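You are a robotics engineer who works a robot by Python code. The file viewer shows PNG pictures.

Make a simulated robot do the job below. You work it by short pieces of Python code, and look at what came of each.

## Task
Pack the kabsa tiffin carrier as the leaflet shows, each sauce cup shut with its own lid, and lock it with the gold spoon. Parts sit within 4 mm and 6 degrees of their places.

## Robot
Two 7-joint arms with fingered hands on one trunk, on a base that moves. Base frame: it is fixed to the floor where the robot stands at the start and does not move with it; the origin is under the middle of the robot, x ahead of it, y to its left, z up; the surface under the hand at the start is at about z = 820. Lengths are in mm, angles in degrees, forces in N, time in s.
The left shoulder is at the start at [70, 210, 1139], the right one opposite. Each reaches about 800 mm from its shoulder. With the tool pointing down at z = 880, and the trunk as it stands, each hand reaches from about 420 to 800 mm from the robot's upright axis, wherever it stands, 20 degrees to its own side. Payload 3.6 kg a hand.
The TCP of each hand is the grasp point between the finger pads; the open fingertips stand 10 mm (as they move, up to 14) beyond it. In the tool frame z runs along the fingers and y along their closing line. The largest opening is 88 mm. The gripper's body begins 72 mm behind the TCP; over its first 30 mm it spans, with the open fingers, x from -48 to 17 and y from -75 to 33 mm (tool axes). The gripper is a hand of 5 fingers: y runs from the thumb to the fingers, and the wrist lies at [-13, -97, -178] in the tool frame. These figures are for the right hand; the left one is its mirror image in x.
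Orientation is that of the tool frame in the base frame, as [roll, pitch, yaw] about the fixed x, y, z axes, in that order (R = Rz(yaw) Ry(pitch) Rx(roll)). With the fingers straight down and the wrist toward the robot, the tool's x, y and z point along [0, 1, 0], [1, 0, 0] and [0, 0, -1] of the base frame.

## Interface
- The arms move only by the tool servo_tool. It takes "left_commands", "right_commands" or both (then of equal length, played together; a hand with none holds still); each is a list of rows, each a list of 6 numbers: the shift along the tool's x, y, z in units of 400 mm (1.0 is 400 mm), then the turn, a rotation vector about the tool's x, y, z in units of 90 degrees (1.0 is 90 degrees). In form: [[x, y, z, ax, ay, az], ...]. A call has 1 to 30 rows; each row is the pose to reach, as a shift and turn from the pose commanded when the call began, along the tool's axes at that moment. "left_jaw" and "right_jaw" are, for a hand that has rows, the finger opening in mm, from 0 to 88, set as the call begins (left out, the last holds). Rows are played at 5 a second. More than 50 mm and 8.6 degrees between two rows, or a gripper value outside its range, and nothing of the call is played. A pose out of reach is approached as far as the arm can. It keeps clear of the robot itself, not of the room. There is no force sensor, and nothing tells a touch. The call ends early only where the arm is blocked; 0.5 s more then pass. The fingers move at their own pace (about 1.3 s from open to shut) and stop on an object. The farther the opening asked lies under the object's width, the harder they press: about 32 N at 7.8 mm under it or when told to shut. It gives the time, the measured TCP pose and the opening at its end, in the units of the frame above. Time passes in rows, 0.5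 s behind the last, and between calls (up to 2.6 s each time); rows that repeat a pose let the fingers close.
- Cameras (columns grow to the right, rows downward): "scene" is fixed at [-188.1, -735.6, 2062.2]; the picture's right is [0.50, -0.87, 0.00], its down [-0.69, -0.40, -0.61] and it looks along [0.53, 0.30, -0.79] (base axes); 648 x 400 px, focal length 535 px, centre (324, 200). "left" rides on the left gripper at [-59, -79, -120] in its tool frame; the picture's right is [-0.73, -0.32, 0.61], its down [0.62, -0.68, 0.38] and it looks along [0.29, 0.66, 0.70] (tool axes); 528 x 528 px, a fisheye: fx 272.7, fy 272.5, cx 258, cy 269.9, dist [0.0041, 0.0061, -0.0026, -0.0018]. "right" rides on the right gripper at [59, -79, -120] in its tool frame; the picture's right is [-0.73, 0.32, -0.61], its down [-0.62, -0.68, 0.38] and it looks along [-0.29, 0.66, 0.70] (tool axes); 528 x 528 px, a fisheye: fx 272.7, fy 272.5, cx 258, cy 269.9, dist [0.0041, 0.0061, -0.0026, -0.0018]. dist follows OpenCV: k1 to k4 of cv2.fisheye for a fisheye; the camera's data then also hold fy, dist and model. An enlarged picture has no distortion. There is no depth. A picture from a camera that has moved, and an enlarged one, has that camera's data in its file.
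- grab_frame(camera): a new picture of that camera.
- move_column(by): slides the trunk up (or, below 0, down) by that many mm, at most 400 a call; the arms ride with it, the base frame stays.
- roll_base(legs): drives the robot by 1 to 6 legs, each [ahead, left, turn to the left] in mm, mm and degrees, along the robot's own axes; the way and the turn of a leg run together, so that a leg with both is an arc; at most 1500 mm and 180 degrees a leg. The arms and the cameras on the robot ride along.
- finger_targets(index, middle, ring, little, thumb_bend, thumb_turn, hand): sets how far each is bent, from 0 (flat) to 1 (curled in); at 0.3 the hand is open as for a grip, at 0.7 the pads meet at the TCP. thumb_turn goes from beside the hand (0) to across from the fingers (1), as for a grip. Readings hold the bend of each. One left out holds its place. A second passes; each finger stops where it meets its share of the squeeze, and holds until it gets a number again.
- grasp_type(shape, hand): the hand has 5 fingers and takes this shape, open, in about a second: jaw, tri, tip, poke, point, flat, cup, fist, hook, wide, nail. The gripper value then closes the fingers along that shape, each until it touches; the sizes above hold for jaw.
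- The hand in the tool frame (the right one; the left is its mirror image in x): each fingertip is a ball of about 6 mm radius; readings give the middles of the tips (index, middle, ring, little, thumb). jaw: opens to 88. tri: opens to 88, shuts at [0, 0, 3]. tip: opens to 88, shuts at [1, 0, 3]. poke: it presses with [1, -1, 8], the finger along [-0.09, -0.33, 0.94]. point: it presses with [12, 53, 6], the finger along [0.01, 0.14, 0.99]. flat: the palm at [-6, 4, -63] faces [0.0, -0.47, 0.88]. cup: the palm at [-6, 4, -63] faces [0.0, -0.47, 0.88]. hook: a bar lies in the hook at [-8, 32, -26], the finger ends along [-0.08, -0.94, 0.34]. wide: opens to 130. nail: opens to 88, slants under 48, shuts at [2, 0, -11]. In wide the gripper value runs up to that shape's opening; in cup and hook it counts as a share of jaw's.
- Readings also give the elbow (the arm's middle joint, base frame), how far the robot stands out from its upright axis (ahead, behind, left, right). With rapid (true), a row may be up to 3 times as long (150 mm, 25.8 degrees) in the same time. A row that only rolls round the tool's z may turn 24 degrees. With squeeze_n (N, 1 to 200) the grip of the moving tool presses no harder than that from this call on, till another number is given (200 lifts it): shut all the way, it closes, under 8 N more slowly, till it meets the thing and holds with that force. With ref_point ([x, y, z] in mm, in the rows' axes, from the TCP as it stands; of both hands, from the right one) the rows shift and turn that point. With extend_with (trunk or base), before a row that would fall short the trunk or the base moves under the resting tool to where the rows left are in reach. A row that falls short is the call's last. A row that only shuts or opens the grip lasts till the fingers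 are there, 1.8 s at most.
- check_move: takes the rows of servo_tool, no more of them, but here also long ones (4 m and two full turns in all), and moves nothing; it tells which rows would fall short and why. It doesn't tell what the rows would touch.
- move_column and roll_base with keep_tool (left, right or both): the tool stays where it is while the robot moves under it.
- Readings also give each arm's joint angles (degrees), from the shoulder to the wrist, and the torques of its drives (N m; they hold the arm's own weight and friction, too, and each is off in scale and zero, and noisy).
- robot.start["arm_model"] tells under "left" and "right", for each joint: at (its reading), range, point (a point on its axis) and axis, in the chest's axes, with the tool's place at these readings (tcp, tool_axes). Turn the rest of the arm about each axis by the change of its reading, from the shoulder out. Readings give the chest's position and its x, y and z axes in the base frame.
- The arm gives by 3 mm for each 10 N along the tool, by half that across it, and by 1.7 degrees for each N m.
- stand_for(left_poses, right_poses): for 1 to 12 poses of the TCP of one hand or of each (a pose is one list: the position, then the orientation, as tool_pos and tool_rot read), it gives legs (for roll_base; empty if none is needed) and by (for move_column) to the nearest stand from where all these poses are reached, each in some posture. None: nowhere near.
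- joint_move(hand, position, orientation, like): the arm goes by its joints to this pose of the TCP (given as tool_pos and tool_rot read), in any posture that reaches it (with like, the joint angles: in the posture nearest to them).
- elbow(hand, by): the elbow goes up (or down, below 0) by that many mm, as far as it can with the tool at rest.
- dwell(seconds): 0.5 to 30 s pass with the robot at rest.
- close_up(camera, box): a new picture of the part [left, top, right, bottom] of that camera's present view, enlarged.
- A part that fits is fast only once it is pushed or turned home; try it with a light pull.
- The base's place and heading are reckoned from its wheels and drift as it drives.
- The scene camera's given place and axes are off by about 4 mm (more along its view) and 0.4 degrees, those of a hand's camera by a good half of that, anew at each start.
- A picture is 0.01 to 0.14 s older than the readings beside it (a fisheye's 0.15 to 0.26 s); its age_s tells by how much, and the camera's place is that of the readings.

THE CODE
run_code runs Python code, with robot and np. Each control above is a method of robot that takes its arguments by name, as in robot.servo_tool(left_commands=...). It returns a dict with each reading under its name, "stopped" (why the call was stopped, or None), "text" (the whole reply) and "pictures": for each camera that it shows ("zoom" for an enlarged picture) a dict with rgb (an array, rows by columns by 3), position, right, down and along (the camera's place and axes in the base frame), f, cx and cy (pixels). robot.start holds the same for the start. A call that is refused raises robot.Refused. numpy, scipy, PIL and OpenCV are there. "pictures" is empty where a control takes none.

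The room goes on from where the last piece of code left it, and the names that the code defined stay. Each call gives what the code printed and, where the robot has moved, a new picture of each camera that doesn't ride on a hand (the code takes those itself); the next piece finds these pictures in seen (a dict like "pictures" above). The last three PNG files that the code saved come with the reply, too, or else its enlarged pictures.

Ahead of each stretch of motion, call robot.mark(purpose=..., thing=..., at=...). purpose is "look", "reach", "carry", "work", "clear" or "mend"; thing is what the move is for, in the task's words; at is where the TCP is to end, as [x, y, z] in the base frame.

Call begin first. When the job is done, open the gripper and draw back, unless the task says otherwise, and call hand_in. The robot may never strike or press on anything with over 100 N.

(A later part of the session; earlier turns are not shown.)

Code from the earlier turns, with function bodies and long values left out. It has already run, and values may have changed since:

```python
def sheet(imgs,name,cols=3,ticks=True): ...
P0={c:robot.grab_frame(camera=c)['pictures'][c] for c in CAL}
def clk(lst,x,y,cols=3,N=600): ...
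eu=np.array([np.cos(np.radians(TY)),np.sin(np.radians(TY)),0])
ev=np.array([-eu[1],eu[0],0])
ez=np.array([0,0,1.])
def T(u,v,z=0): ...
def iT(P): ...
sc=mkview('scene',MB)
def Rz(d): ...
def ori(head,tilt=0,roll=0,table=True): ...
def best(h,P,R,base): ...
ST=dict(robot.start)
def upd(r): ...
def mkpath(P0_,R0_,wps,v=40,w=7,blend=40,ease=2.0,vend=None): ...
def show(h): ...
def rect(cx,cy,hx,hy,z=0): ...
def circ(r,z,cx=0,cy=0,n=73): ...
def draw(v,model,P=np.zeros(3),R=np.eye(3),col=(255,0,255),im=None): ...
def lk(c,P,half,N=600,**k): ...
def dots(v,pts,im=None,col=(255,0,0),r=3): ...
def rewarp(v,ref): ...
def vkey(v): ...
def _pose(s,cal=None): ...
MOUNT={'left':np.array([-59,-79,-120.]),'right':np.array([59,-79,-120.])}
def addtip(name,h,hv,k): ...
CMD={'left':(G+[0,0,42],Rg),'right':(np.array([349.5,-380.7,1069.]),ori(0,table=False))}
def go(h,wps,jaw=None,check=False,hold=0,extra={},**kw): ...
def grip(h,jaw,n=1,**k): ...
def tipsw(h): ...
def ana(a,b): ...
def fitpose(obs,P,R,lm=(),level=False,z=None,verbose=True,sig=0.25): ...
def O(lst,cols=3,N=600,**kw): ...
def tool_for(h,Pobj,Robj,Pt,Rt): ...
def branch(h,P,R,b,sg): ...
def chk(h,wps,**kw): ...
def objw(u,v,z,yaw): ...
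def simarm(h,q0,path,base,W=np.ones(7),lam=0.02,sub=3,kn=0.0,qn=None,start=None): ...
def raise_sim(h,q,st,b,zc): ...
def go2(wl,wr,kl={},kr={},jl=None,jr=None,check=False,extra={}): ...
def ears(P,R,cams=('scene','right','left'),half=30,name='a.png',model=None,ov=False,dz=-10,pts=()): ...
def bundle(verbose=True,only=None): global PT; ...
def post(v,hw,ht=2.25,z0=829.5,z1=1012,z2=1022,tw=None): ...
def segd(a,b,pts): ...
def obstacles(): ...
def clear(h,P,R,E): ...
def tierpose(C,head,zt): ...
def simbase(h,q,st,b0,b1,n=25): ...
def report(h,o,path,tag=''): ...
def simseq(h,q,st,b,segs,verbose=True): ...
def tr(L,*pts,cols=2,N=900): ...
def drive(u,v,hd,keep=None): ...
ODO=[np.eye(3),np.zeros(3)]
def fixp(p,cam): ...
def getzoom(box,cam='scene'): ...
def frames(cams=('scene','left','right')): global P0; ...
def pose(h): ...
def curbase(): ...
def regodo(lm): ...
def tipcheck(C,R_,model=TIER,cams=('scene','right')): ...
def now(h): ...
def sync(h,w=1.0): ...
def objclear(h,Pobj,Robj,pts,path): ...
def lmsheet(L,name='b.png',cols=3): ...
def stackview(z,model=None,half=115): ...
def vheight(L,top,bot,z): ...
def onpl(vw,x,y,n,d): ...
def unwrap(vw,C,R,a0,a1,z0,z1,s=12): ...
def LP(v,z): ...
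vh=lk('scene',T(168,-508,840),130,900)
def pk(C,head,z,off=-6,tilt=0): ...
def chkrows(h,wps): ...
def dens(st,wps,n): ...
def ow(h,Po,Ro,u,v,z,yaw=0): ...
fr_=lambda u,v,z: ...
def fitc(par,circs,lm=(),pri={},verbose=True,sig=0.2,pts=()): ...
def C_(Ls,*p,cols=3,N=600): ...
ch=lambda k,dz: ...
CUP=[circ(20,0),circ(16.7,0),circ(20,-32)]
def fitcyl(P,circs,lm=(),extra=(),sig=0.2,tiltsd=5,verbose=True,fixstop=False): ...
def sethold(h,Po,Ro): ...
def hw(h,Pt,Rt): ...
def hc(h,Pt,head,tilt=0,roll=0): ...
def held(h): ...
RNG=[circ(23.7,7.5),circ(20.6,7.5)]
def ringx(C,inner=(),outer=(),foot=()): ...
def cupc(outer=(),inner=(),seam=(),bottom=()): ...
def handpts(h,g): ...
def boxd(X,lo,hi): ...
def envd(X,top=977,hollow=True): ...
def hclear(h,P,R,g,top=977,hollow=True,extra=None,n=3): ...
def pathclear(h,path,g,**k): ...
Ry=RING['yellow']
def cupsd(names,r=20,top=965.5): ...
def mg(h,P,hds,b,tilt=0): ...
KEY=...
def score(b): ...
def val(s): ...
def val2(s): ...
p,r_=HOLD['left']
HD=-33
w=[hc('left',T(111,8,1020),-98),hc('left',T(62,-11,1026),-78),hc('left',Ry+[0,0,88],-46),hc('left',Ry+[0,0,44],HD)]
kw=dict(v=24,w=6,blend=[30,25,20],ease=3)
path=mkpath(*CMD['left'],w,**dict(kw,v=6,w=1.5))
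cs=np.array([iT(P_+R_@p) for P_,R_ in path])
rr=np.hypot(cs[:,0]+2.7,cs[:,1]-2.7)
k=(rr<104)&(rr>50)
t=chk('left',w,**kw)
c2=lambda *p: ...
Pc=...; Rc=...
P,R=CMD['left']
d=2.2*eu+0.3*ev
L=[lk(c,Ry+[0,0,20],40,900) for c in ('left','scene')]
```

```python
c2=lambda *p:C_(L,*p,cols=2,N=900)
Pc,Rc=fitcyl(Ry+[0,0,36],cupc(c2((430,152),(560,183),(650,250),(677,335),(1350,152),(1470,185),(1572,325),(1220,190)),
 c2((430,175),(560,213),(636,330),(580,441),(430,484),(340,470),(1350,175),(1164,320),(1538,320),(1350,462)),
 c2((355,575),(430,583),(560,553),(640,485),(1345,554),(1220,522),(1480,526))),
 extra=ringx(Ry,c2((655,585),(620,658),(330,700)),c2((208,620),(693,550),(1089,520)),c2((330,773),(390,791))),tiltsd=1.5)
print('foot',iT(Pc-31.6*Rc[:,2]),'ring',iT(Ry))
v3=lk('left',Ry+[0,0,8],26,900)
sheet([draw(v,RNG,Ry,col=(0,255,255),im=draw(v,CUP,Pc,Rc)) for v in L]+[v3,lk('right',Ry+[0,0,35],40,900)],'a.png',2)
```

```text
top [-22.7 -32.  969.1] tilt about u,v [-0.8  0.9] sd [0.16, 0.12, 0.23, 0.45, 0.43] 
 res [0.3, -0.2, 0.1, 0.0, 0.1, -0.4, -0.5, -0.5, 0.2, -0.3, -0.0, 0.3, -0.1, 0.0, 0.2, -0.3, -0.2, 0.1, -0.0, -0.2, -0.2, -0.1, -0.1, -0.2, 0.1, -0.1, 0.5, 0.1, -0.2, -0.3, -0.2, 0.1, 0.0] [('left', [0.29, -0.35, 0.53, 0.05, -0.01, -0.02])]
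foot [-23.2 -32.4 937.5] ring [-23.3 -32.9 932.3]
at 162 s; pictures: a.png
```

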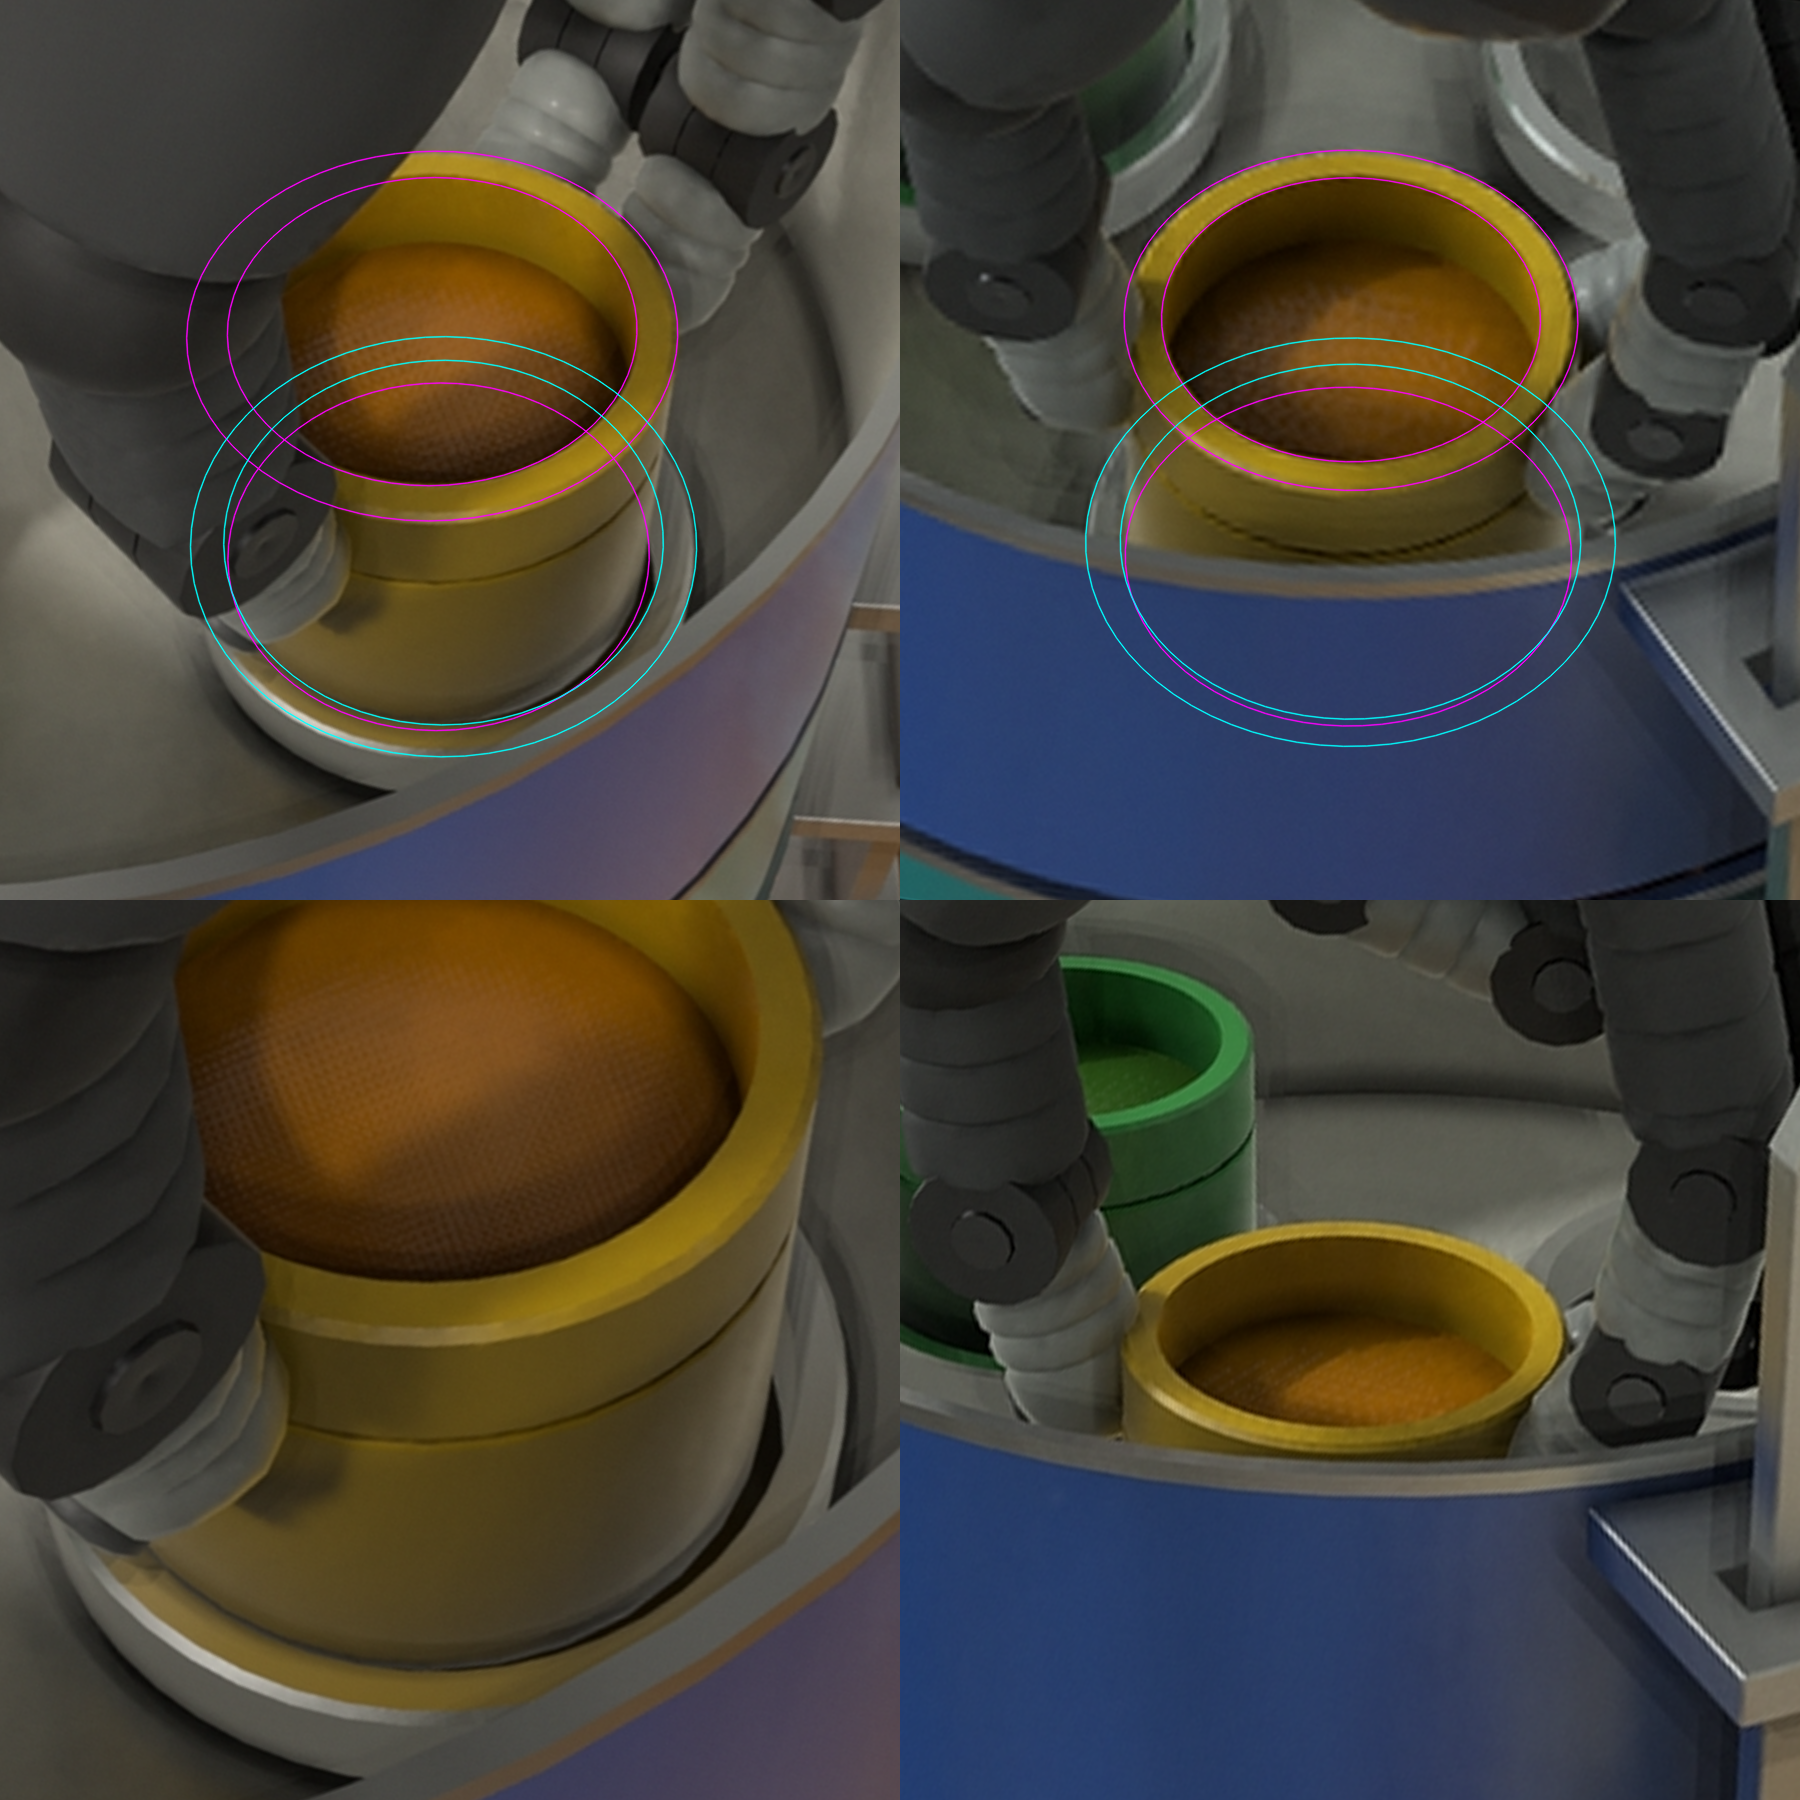

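```python
P,R=CMD['left']
r=go('left',[(P-0.5*ev-4.2*ez,R)],v=2.5,ease=1)
robot.mark(purpose='clear',thing='yellow sauce cup',at=T(160,-45,1078).tolist())
grip('left',46,n=1)
frames()
L=[lk(c,Ry+[0,0,20],40,900) for c in ('left','scene')]
sheet([draw(v,CUP,Ry+[0,0,33]) for v in L],'a.png',2)
print([k[0] for k in KEY])
for b3 in ((-520,-320,30),(-520,-300,25),(-500,-300,25),(-540,-330,30),(-530,-330,25),(-500,-280,20)):
    for zc in (1395,1320,1240): print(b3,zc,np.round(score((*b3,zc))).astype(int).tolist())
```

```text
left T [-21.8 -35.8 960.7] rot [-179.9, -0.9, 38.5] gap 30.5 q [16.9, 44.1, -63.6, 122.1, -1.4, -75.4, 71.5] t 162.9 stopped None
  meas-cmd [ 0.4 -1.2  1.9] [0.11, 0.17, -0.1]
left T [-22.1 -35.2 959.5] rot [-179.9, -0.9, 38.5] gap 45.8 q [16.9, 44.1, -63.6, 122.0, -1.4, -75.3, 71.6] t 164.6 stopped None
[[-7.7, 29.0, 2.8], [7.1, 28.8, 2.8], [20.7, -6.3, -48.1], [31.2, -6.4, -54.5], [-0.7, -29.8, 3.0]]
['Ly', 'rcup', 'rpl', 'glid', 'ylid', 'gpl', 'ypl', 'ypl2', 'cov', 'hpk', 'hpl', 'spk', 'spl']
(-520, -320, 30) 1395 [40, 67, -1, 47, 63, 15, 11, -1, 15, -1, 16, 26, 12]
(-520, -320, 30) 1320 [43, 59, 24, 40, 46, 20, 11, 14, 15, -1, 15, 20, 10]
(-520, -320, 30) 1240 [40, 51, 31, 26, 32, 20, 10, 13, 12, 14, 14, 18, 11]
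(-520, -300, 25) 1395 [47, 67, -1, 55, 66, 12, 10, -1, 13, -1, 14, 25, 13]
(-520, -300, 25) 1320 [43, 56, -1, 42, 48, 18, 10, 10, 14, -1, 14, 19, 12]
(-520, -300, 25) 1240 [39, 54, 27, 28, 34, 18, 11, 11, 13, -1, 13, 16, 12]
(-500, -300, 25) 1395 [47, 66, -1, 53, 62, 13, 9, -1, 13, -1, 13, 22, 11]
(-500, -300, 25) 1320 [43, 59, 24, 40, 45, 17, 10, 17, 13, -1, 13, 16, 9]
(-500, -300, 25) 1240 [39, 49, 31, 25, 31, 17, 10, 14, 12, 15, 13, 15, 10]
(-540, -330, 30) 1395 [36, 68, -1, 56, 67, 8, 11, -1, 13, -1, 15, 29, 14]
(-540, -330, 30) 1320 [42, 57, -1, 42, 49, 18, 10, -1, 15, -1, 15, 22, 11]
(-540, -330, 30) 1240 [41, 55, 21, 28, 35, 19, 10, 6, 14, -1, 14, 18, 11]
(-530, -330, 25) 1395 [47, 66, -1, 58, 67, -1, 4, -1, 0, -1, 9, 25, 15]
(-530, -330, 25) 1320 [43, 57, -1, 47, 50, 9, 8, -1, 10, -1, 10, 17, 12]
(-530, -330, 25) 1240 [39, 55, -1, 33, 36, 14, 7, -1, 10, -1, 10, 13, 10]
(-500, -280, 20) 1395 [46, 67, -1, 59, 65, 11, 8, -1, 11, -1, 11, 21, 13]
(-500, -280, 20) 1320 [42, 55, 18, 43, 48, 15, 8, 15, 11, -1, 11, 16, 11]
(-500, -280, 20) 1240 [39, 53, 26, 28, 34, 15, 8, 13, 11, 6, 12, 12, 10]
at 165 s; pictures: scene, a.png
```

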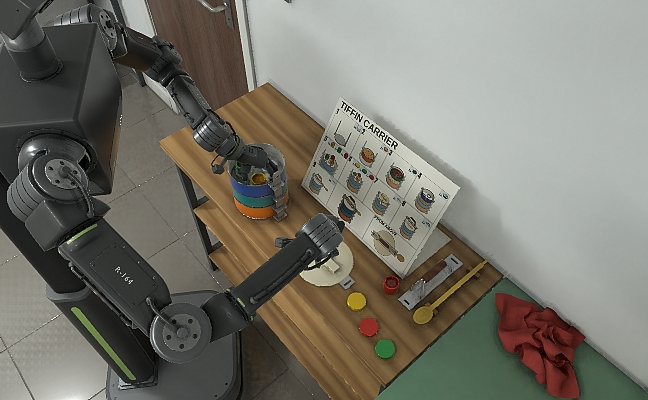

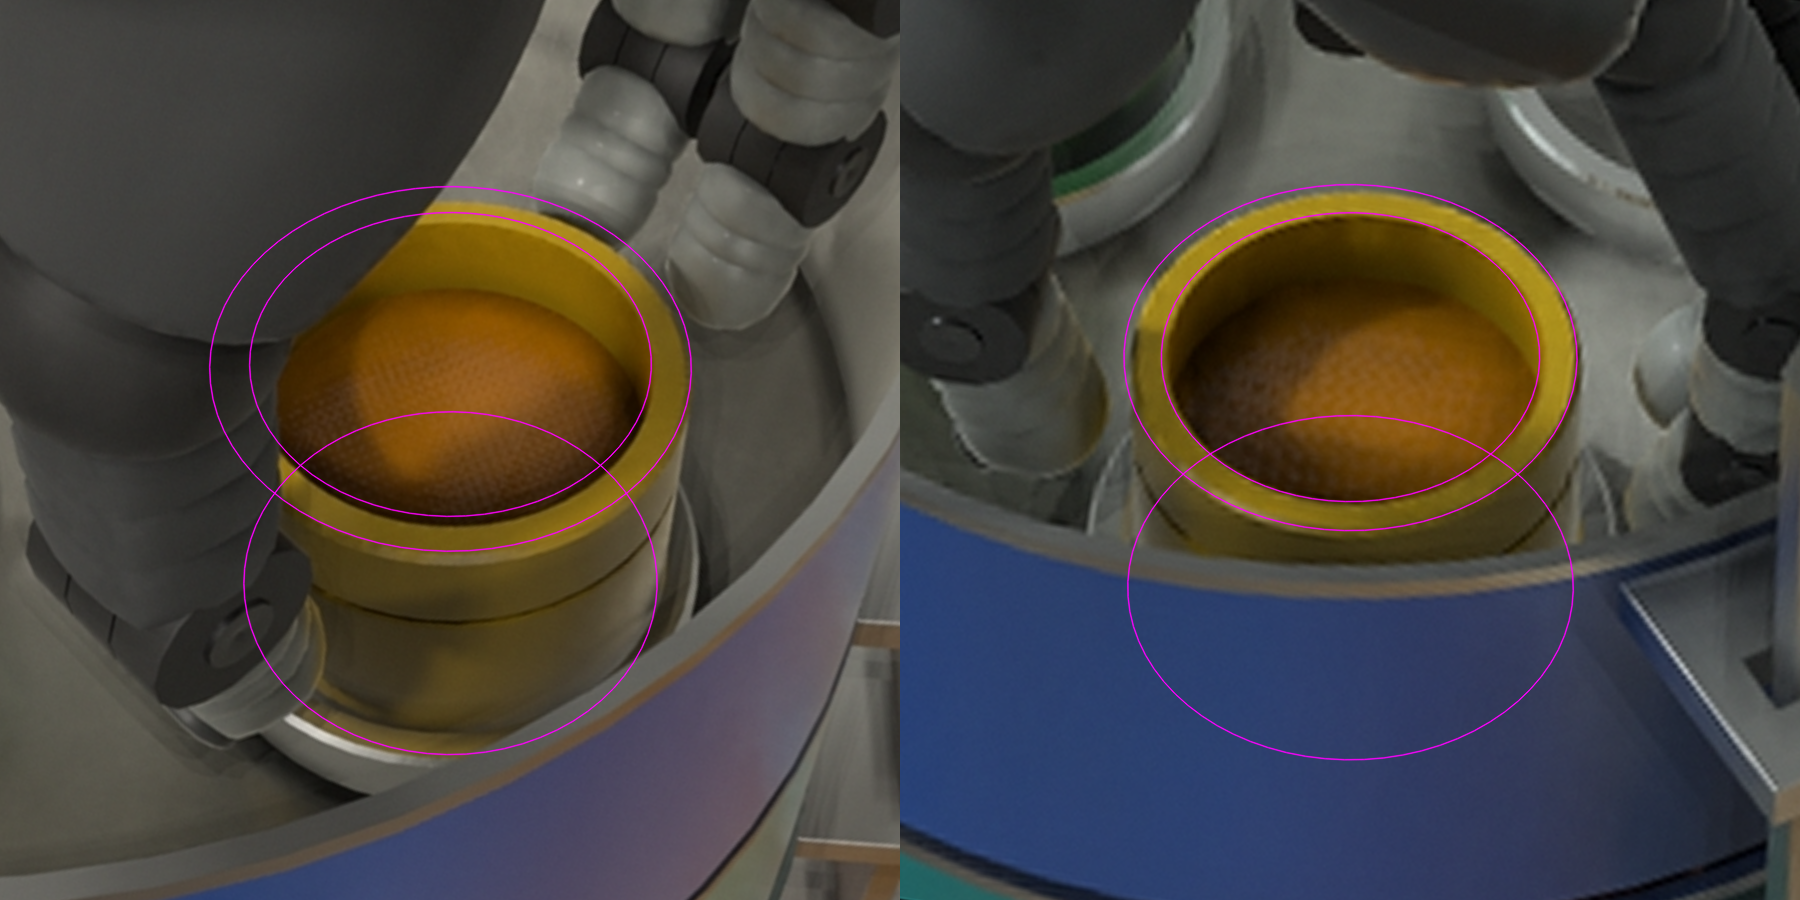

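```python
def ride(st,b0,b1,n=24):
    "tool poses while the base drives one arc leg from b0 to b1"
    h0=np.radians(b0[2]); th=np.radians(b1[2]-b0[2]); d=Rz(-b0[2])[:2,:2]@(np.array(b1[:2])-b0[:2])
    V=lambda t:np.array([[np.sin(t),-(1-np.cos(t))],[1-np.cos(t),np.sin(t)]])/t
    a=np.linalg.solve(V(th),d); out=[]; bs=[]
    for f in np.linspace(1e-4,1,n):
        p=np.array(b0[:2])+Rz(b0[2])[:2,:2]@(V(th*f)@a*f); D=Rz(np.degrees(th*f))
        out.append((T(*p)+D@(st[0]-T(*b0[:2])),D@st[1])); bs.append((*p,b0[2]+np.degrees(th*f)))
    return out,np.array(bs)
b0=curbase(); bC=(-510,-315,29,1250)
print(np.round(score(bC)))
for u,v,z,hd in ((160,-45,1078,-100),(150,-30,1070,-90),(140,-30,1060,-80)):
    sl=(T(u,v,z),ori(hd)); pl,bs=ride(sl,b0,bC); e=pl[-1]
    cam=iT(e[0]+e[1]@MOUNT['left'])
    print(np.round(iT(e[0])),hd+bC[2]-b0[2],'cam',np.round(cam),pathclear('left',pl,50),[round(best('left',e[0]-[0,0,dz],e[1],bC)[0]) for dz in (0,40,80,145)])
pr,bs=ride(CMD['right'],b0,bC); print(np.round(iT(pr[-1][0])),pathclear('right',pr,88)); print(np.round(bs[::4]).tolist())
print(pathclear('right',[(pr[-1][0]-[0,0,dz],pr[-1][1]) for dz in range(0,150,10)],88))
```

```text
[40. 50. 33. 26. 32. 19. 10. 15. 12. 15. 15. 17. 10.]
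[-153.  148. 1078.] -37.39462205495653 cam [-252.  149. 1198.] [('npost', (47.1, 'idx', 15)), ('leaf', (65.4, 'lit', 0)), ('tier', (92.0, 'idx', 9)), ('ears', (96.0, 'idx', 13))] [29, 32, 36, 39]
[-171.  146. 1070.] -27.39462205495653 cam [-268.  130. 1190.] [('npost', (39.0, 'idx', 14)), ('leaf', (66.4, 'lit', 0)), ('tier', (84.0, 'idx', 8)), ('ears', (88.0, 'idx', 12))] [32, 36, 39, 44]
[-176.  137. 1060.] -17.39462205495653 cam [-269.  104. 1180.] [('npost', (29.2, 'mid', 14)), ('leaf', (67.4, 'lit', 0)), ('tier', (74.0, 'idx', 7)), ('ears', (78.0, 'idx', 13))] [36, 37, 39, 44]
[  13. -200. 1060.] [('wpost', (61.4, 'mid', 23)), ('ears', (91.1, 'mid', 23)), ('tier', (102.7, 'mid', 23)), ('leaf', (182.3, 'lit', 19))]
[[-415.0, 59.0, -34.0], [-461.0, 5.0, -23.0], [-495.0, -56.0, -12.0], [-517.0, -123.0, -1.0], [-526.0, -193.0, 10.0], [-522.0, -263.0, 21.0]]
[('ears', (34.3, 'mid', 10)), ('wpost', (43.5, 'mid', 5)), ('tier', (59.4, 'mid', 10)), ('leaf', (114.7, 'lit', 14))]
at 165 s; pictures: none, as the robot has not moved
```

```python
sync('left',0.7); P,R=CMD['left']
w=[(P+[0,0,48],ori(-36)),(T(30,-30,1040),ori(-65)),(T(155,-38,1072),ori(-95))]
kw=dict(v=30,w=7,blend=[20,40],ease=2.5)
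pc=pathclear('left',mkpath(P,R,w,**dict(kw,v=5)),46,extra=cupsd(['green'])); t=chk('left',w,**kw); print(pc,t)
assert 'every row' in t
r=go('left',w,**kw)
robot.mark(purpose='reach',thing='red sauce cup',at=T(73,-452,850).tolist())
r=drive(*bC[:3])
```

```text
now [-23.6 -35.7 958.9] now-cmd [-1.4 -1.1  0.1] [0.03, 0.22, -0.09]
[('tier', (-0.8, 'idx', 0)), ('ears', (3.3, 'idx', 0)), ('wpost', (11.9, 'idx', 6)), ('green', (33.4, 'thumb', 0))] every row is in reach
left T [ 155.1  -37.3 1071.9] rot [-179.7, 0.1, -23.3] gap 46.4 q [51.7, 55.6, -62.4, 91.0, 91.1, -54.3, -38.2] t 167.7 stopped None
  meas-cmd [ 0.1  0.7 -0.1] [0.31, 0.07, 0.09]
leg [-82.68286822269934, -401.4589079141662, 62.29999999999999]
base [-510.  -328.5    0. ] 29.6 None
time: 171.3
left_tool_pos: [432.0, 83.3, 1071.3]
left_tool_rot: [-179.7, 0.0, 39.5]
left_finger_gap: 46.4
left_shape: tri
left_bend: [0.49, 0.49, 0.95, 0.96, 0.49, 1.0]
left_fingertips: [[-7.7, 29.0, 
left T [-159.1  134.8 1071.3] rot [-179.7, 0.0, 39.5] gap 46.4 q [51.7, 55.6, -62.4, 91.1, 90.9, -54.2, -38.0] t 171.3 stopped None
right T [  17.6 -208.7 1060.1] rot [-179.9, 0.1, 174.3] gap 87.8 q [44.7, 44.0, -52.9, 92.1, 82.8, -63.6, -41.9] t 171.3 stopped None
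at 171 s; pictures: scene
```

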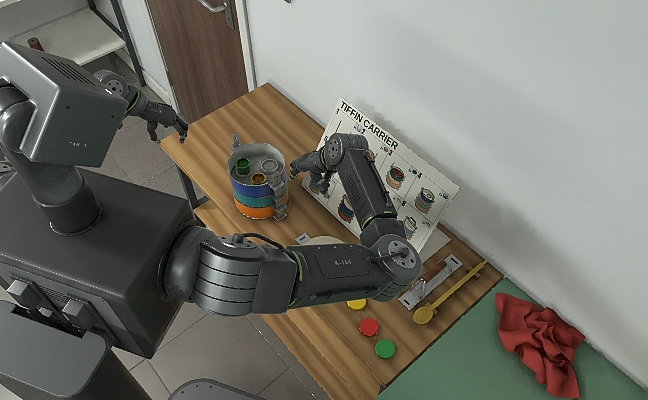

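```python
print(iT(ODO[0]@np.array(ST['right_elbow'])+ODO[1]),ST['chest position'])
by=1250-ST['chest position'][2]
r=upd(robot.move_column(by=float(by),keep_tool='left')); print(r['stopped'],r['text'][:120]); show('left'); show('right'); print(curbase())
for h in CMD: CMD[h]=pose(h)
frames()
sheet([P0['left']['rgb'],P0['right']['rgb']],'a.png',2)
```

```text
[ -94.1 -560.  1239. ] [-42.2, -243.1, 1397.6]
None time: 174.4
left_tool_pos: [432.3, 83.8, 1071.7]
left_tool_rot: [-179.7, 0.0, 39.5]
left_finger_gap: 46.4
left_shape: tr
left T [-159.   135.3 1071.7] rot [-179.7, 0.0, 39.5] gap 46.4 q [66.0, 58.6, -57.5, 97.7, 95.8, -70.1, -28.0] t 174.4 stopped None
right T [  17.1 -208.7  912.5] rot [-179.9, 0.1, 174.3] gap 87.8 q [44.5, 43.9, -53.0, 91.9, 82.7, -63.4, -42.1] t 174.4 stopped None
(-506.5639164977275, -323.0683923288307, 29.29462205495653, 1252.2)
at 174 s; pictures: scene, a.png
```

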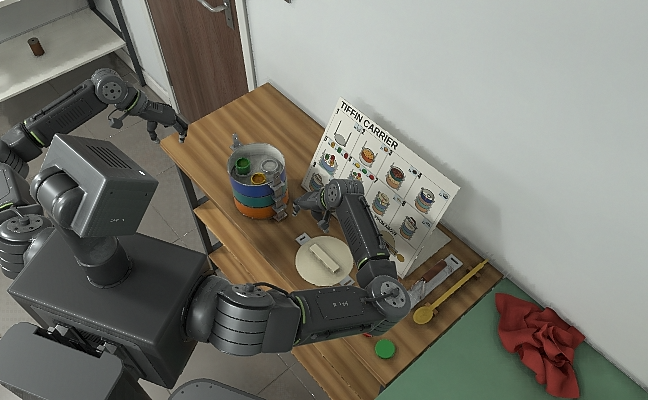

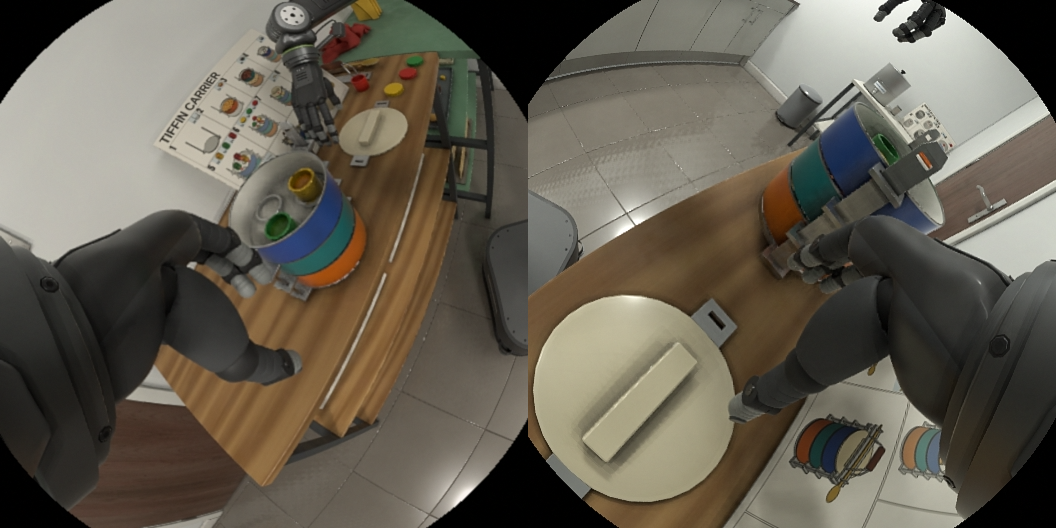

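```python
L=[lk('left',PT['leaf_tl']+[0,0,10],35),lk('left',(PT['cn_near']+PT['cn_far'])/2,30),lk('left',(PT['nf_near']+PT['nf_far'])/2,30),
   lk('right',(PT['cn_near']+PT['cn_far'])/2,30),lk('right',(PT['wf_near']+PT['wf_far'])/2,30),lk('right',fr_(0,-91.7,1010),25),
   lk('left',fr_(0,-91.7,1005),30),lk('left',(PT['cear_near']+PT['cear_far'])/2,30),lk('right',(PT['cear_near']+PT['cear_far'])/2,30)]
lmsheet(L,'a.png');
```

```text
at 174 s; pictures: a.png
```

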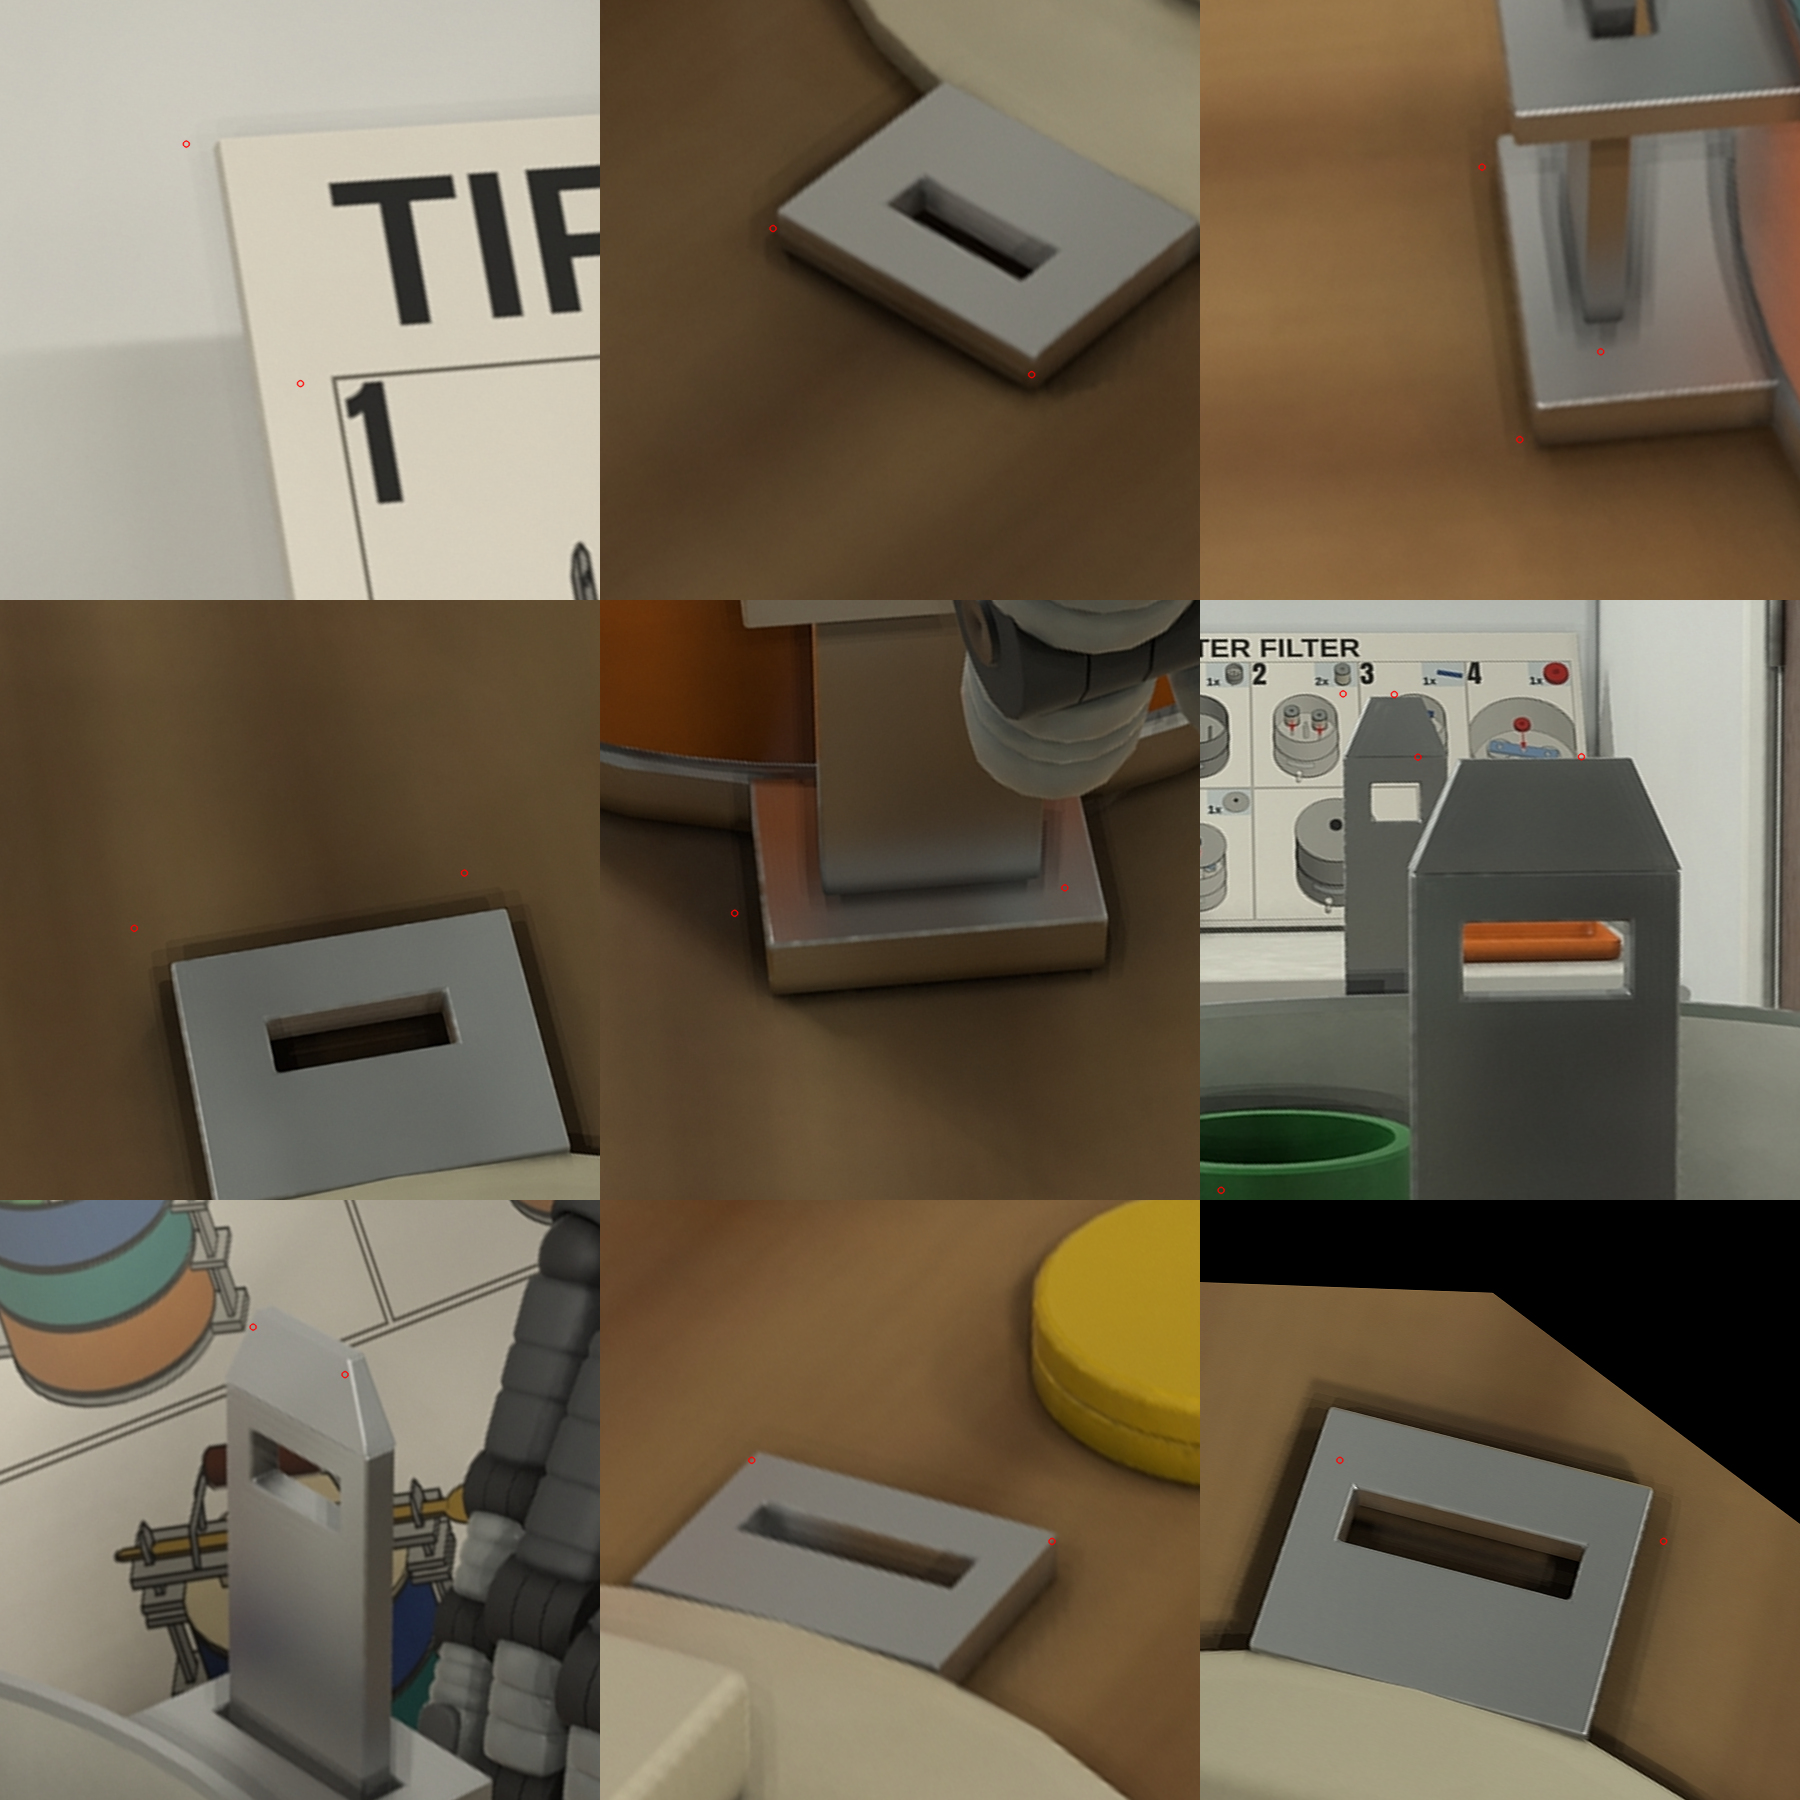

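```python
lm=O(L,leaf_top=[(219,142)],leaf_tl=[(334,378)],cn_far=[(778,211),(506,909)],cn_near=[(1035,360),(172,964)],nf_near=[(1537,406)],nf_far=[(1499,137)],
 wf_near=[(770,944)],wf_far=[(1106,916)],wt_near=[(1463,760),(358,1355)],wt_far=[(1631,759),(266,1306)],nt_near=[(1371,697)],nt_far=[(1424,698)],cear_far=[(757,1452),(1331,1408)],cear_near=[(1056,1534),(1653,1488)])
regodo(lm)
for h in CMD: CMD[h]=pose(h); show(h)
print(curbase())
frames()
L=[lk('right',T(-2,-278,835),70,900),lk('left',T(-2,-278,835),70,900),lk('left',T(20,-480,835),110,900),lk('scene',T(20,-480,835),130,900)]
sheet(L,'a.png',2)
```

```text
odo [-2.   4.9  0.2] res [-0.1, -0.4, -0.4, -0.2, 0.0, -0.0, -0.1, -0.1, -0.1, -0.4, 0.0, -0.1, 0.4, 0.1, 0.5, 0.0, 0.2, 0.0, -0.0, 0.4, 0.1, -0.1, -0.4, 0.1, -0.0, -0.0, -0.2, 0.4, 0.0, -0.0, -0.2, -0.1, 0.2, 0.3, 0.1, 0.1, 0.1, 0.2, -0.0, 0.2] [0.51, -0.04, 1.03, 0.13, -0.03, -0.17, -0.38, -0.35, 0.55, 0.07, 0.11, 0.03]
left T [-163.   138.7 1071.7] rot [-179.7, 0.0, 39.5] gap 46.4 q [66.0, 58.6, -57.5, 97.7, 95.8, -70.1, -28.0] t 174.4 stopped None
right T [  14.5 -204.6  912.5] rot [-179.9, 0.1, 174.3] gap 87.8 q [44.5, 43.9, -53.0, 91.9, 82.7, -63.4, -42.1] t 174.4 stopped None
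(-508.6389103975267, -321.2315757294912, 29.54414861786003, 1252.2)
at 174 s; pictures: a.png
```

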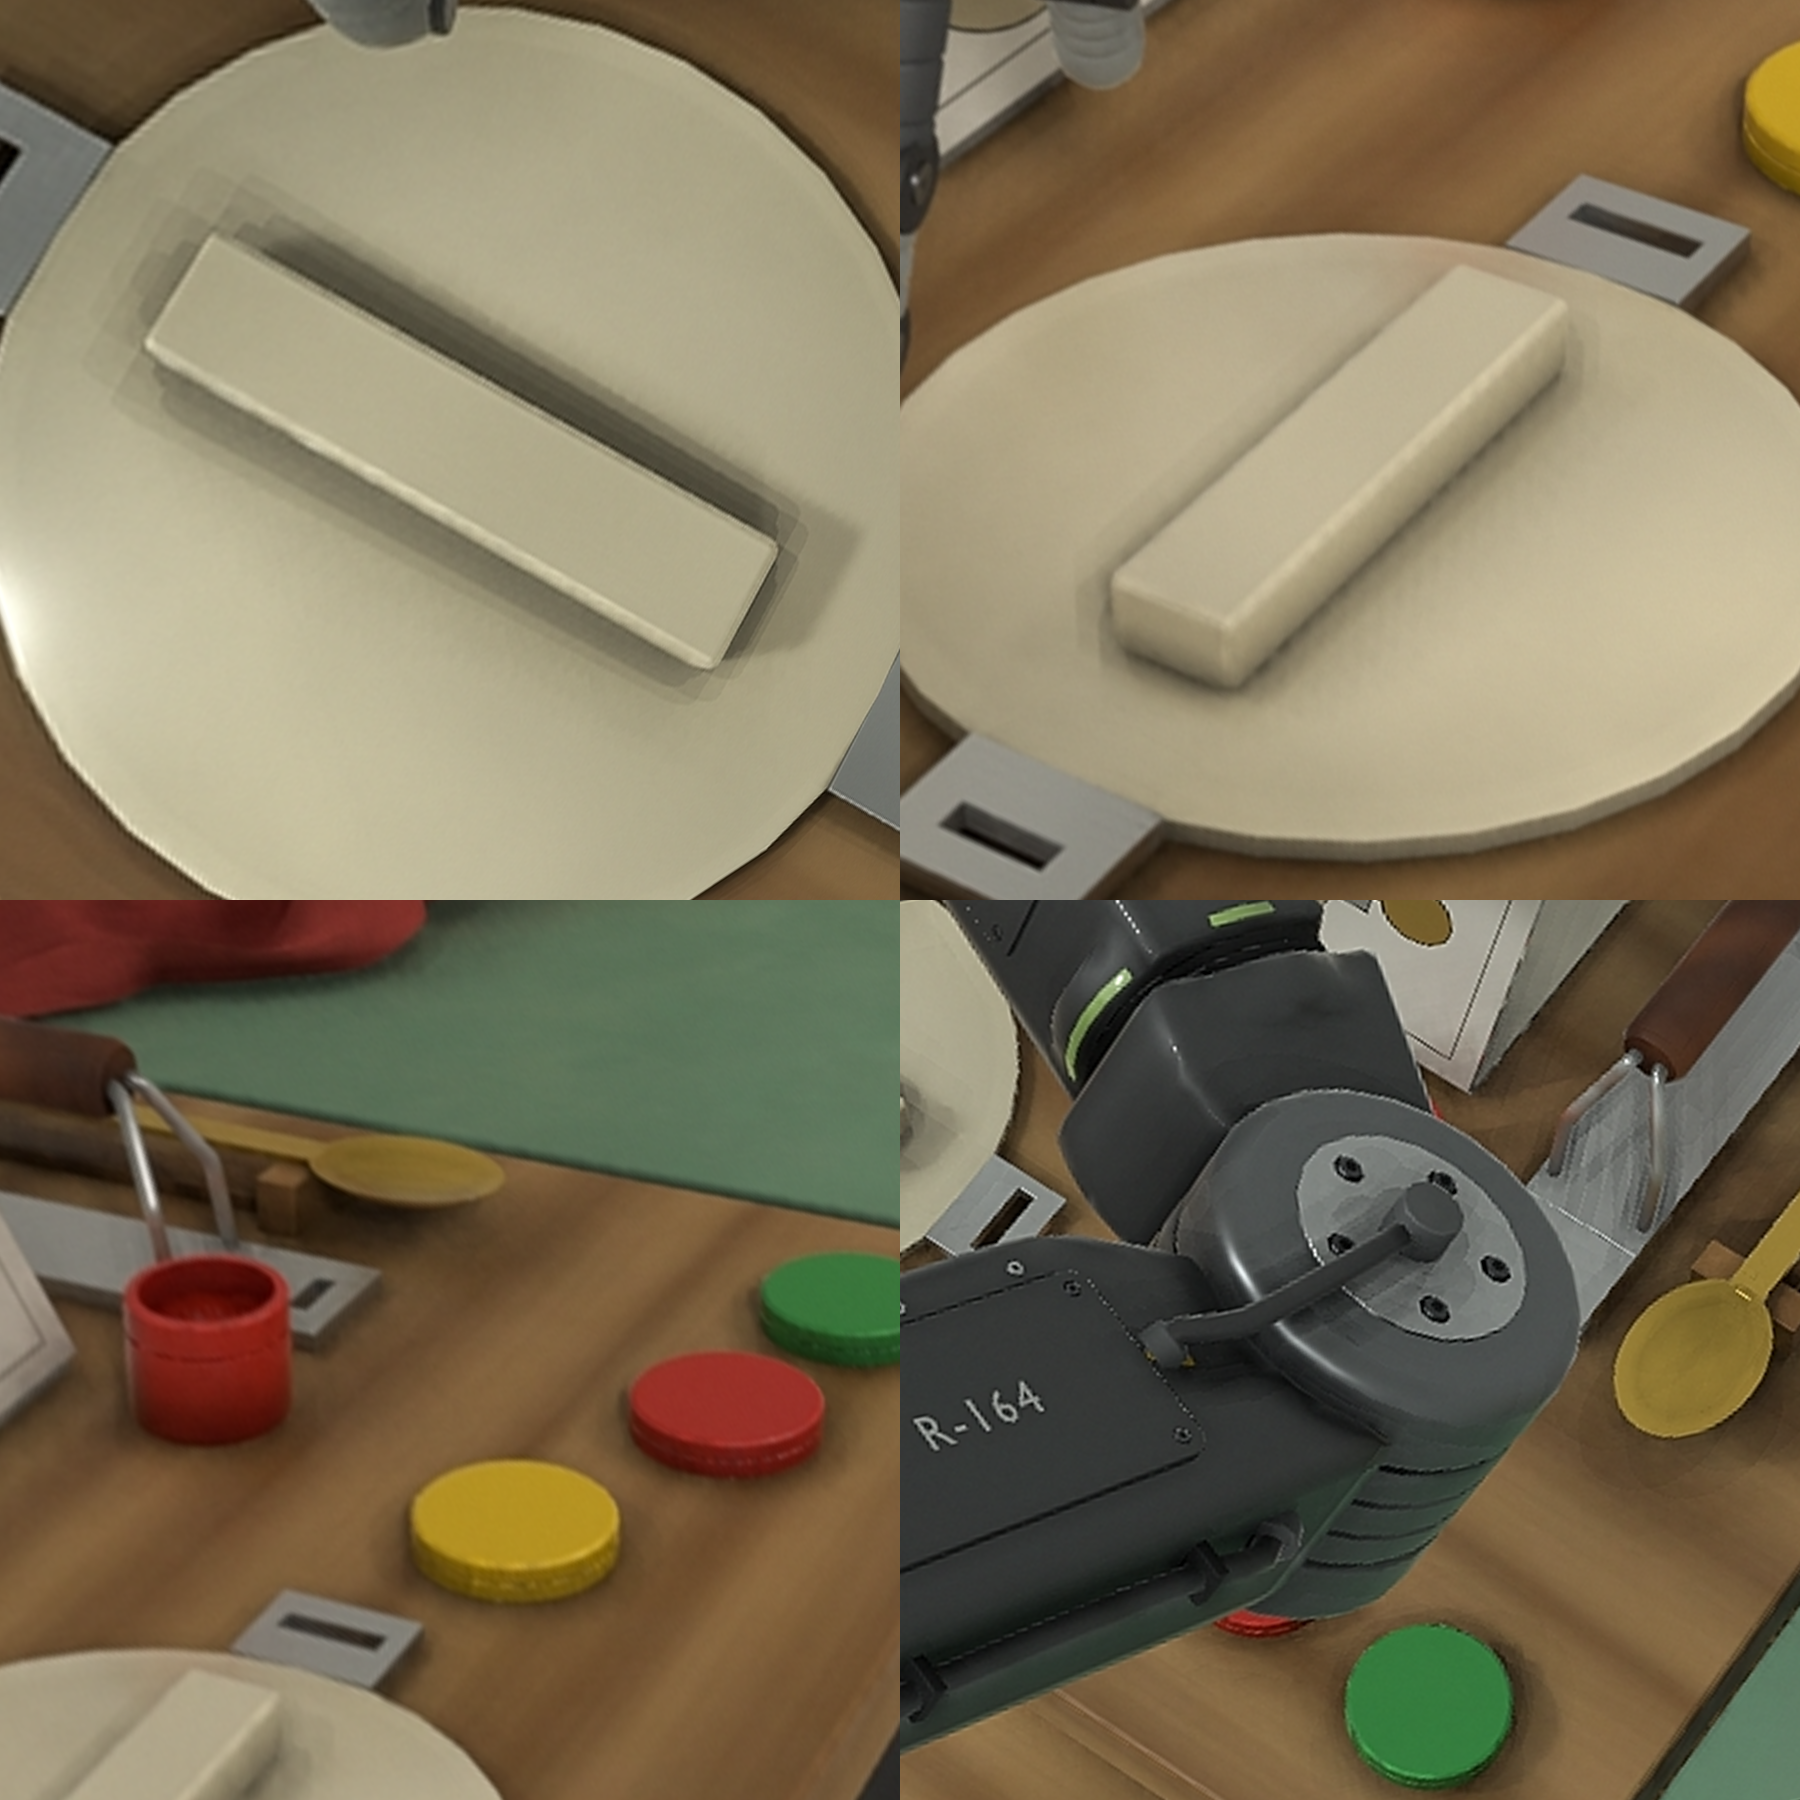

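```python
Lbar=L
L=[lk('left',T(73,-452,840),30),lk('left',T(-21,-424,828),28),lk('left',T(-46,-495,828),28),lk('left',T(-55,-560,828),28),lk('scene',T(-55,-560,828),28),lk('left',fr_(-8,-232,835),22)]
sheet(L,'a.png',3); sheet([vh,sc],'b.png',2); print(vh.img.shape,sc.img.shape,sc.cam)
```

```text
(900, 900, 3) (1015, 1505, 3) scene
at 174 s; pictures: a.png
```

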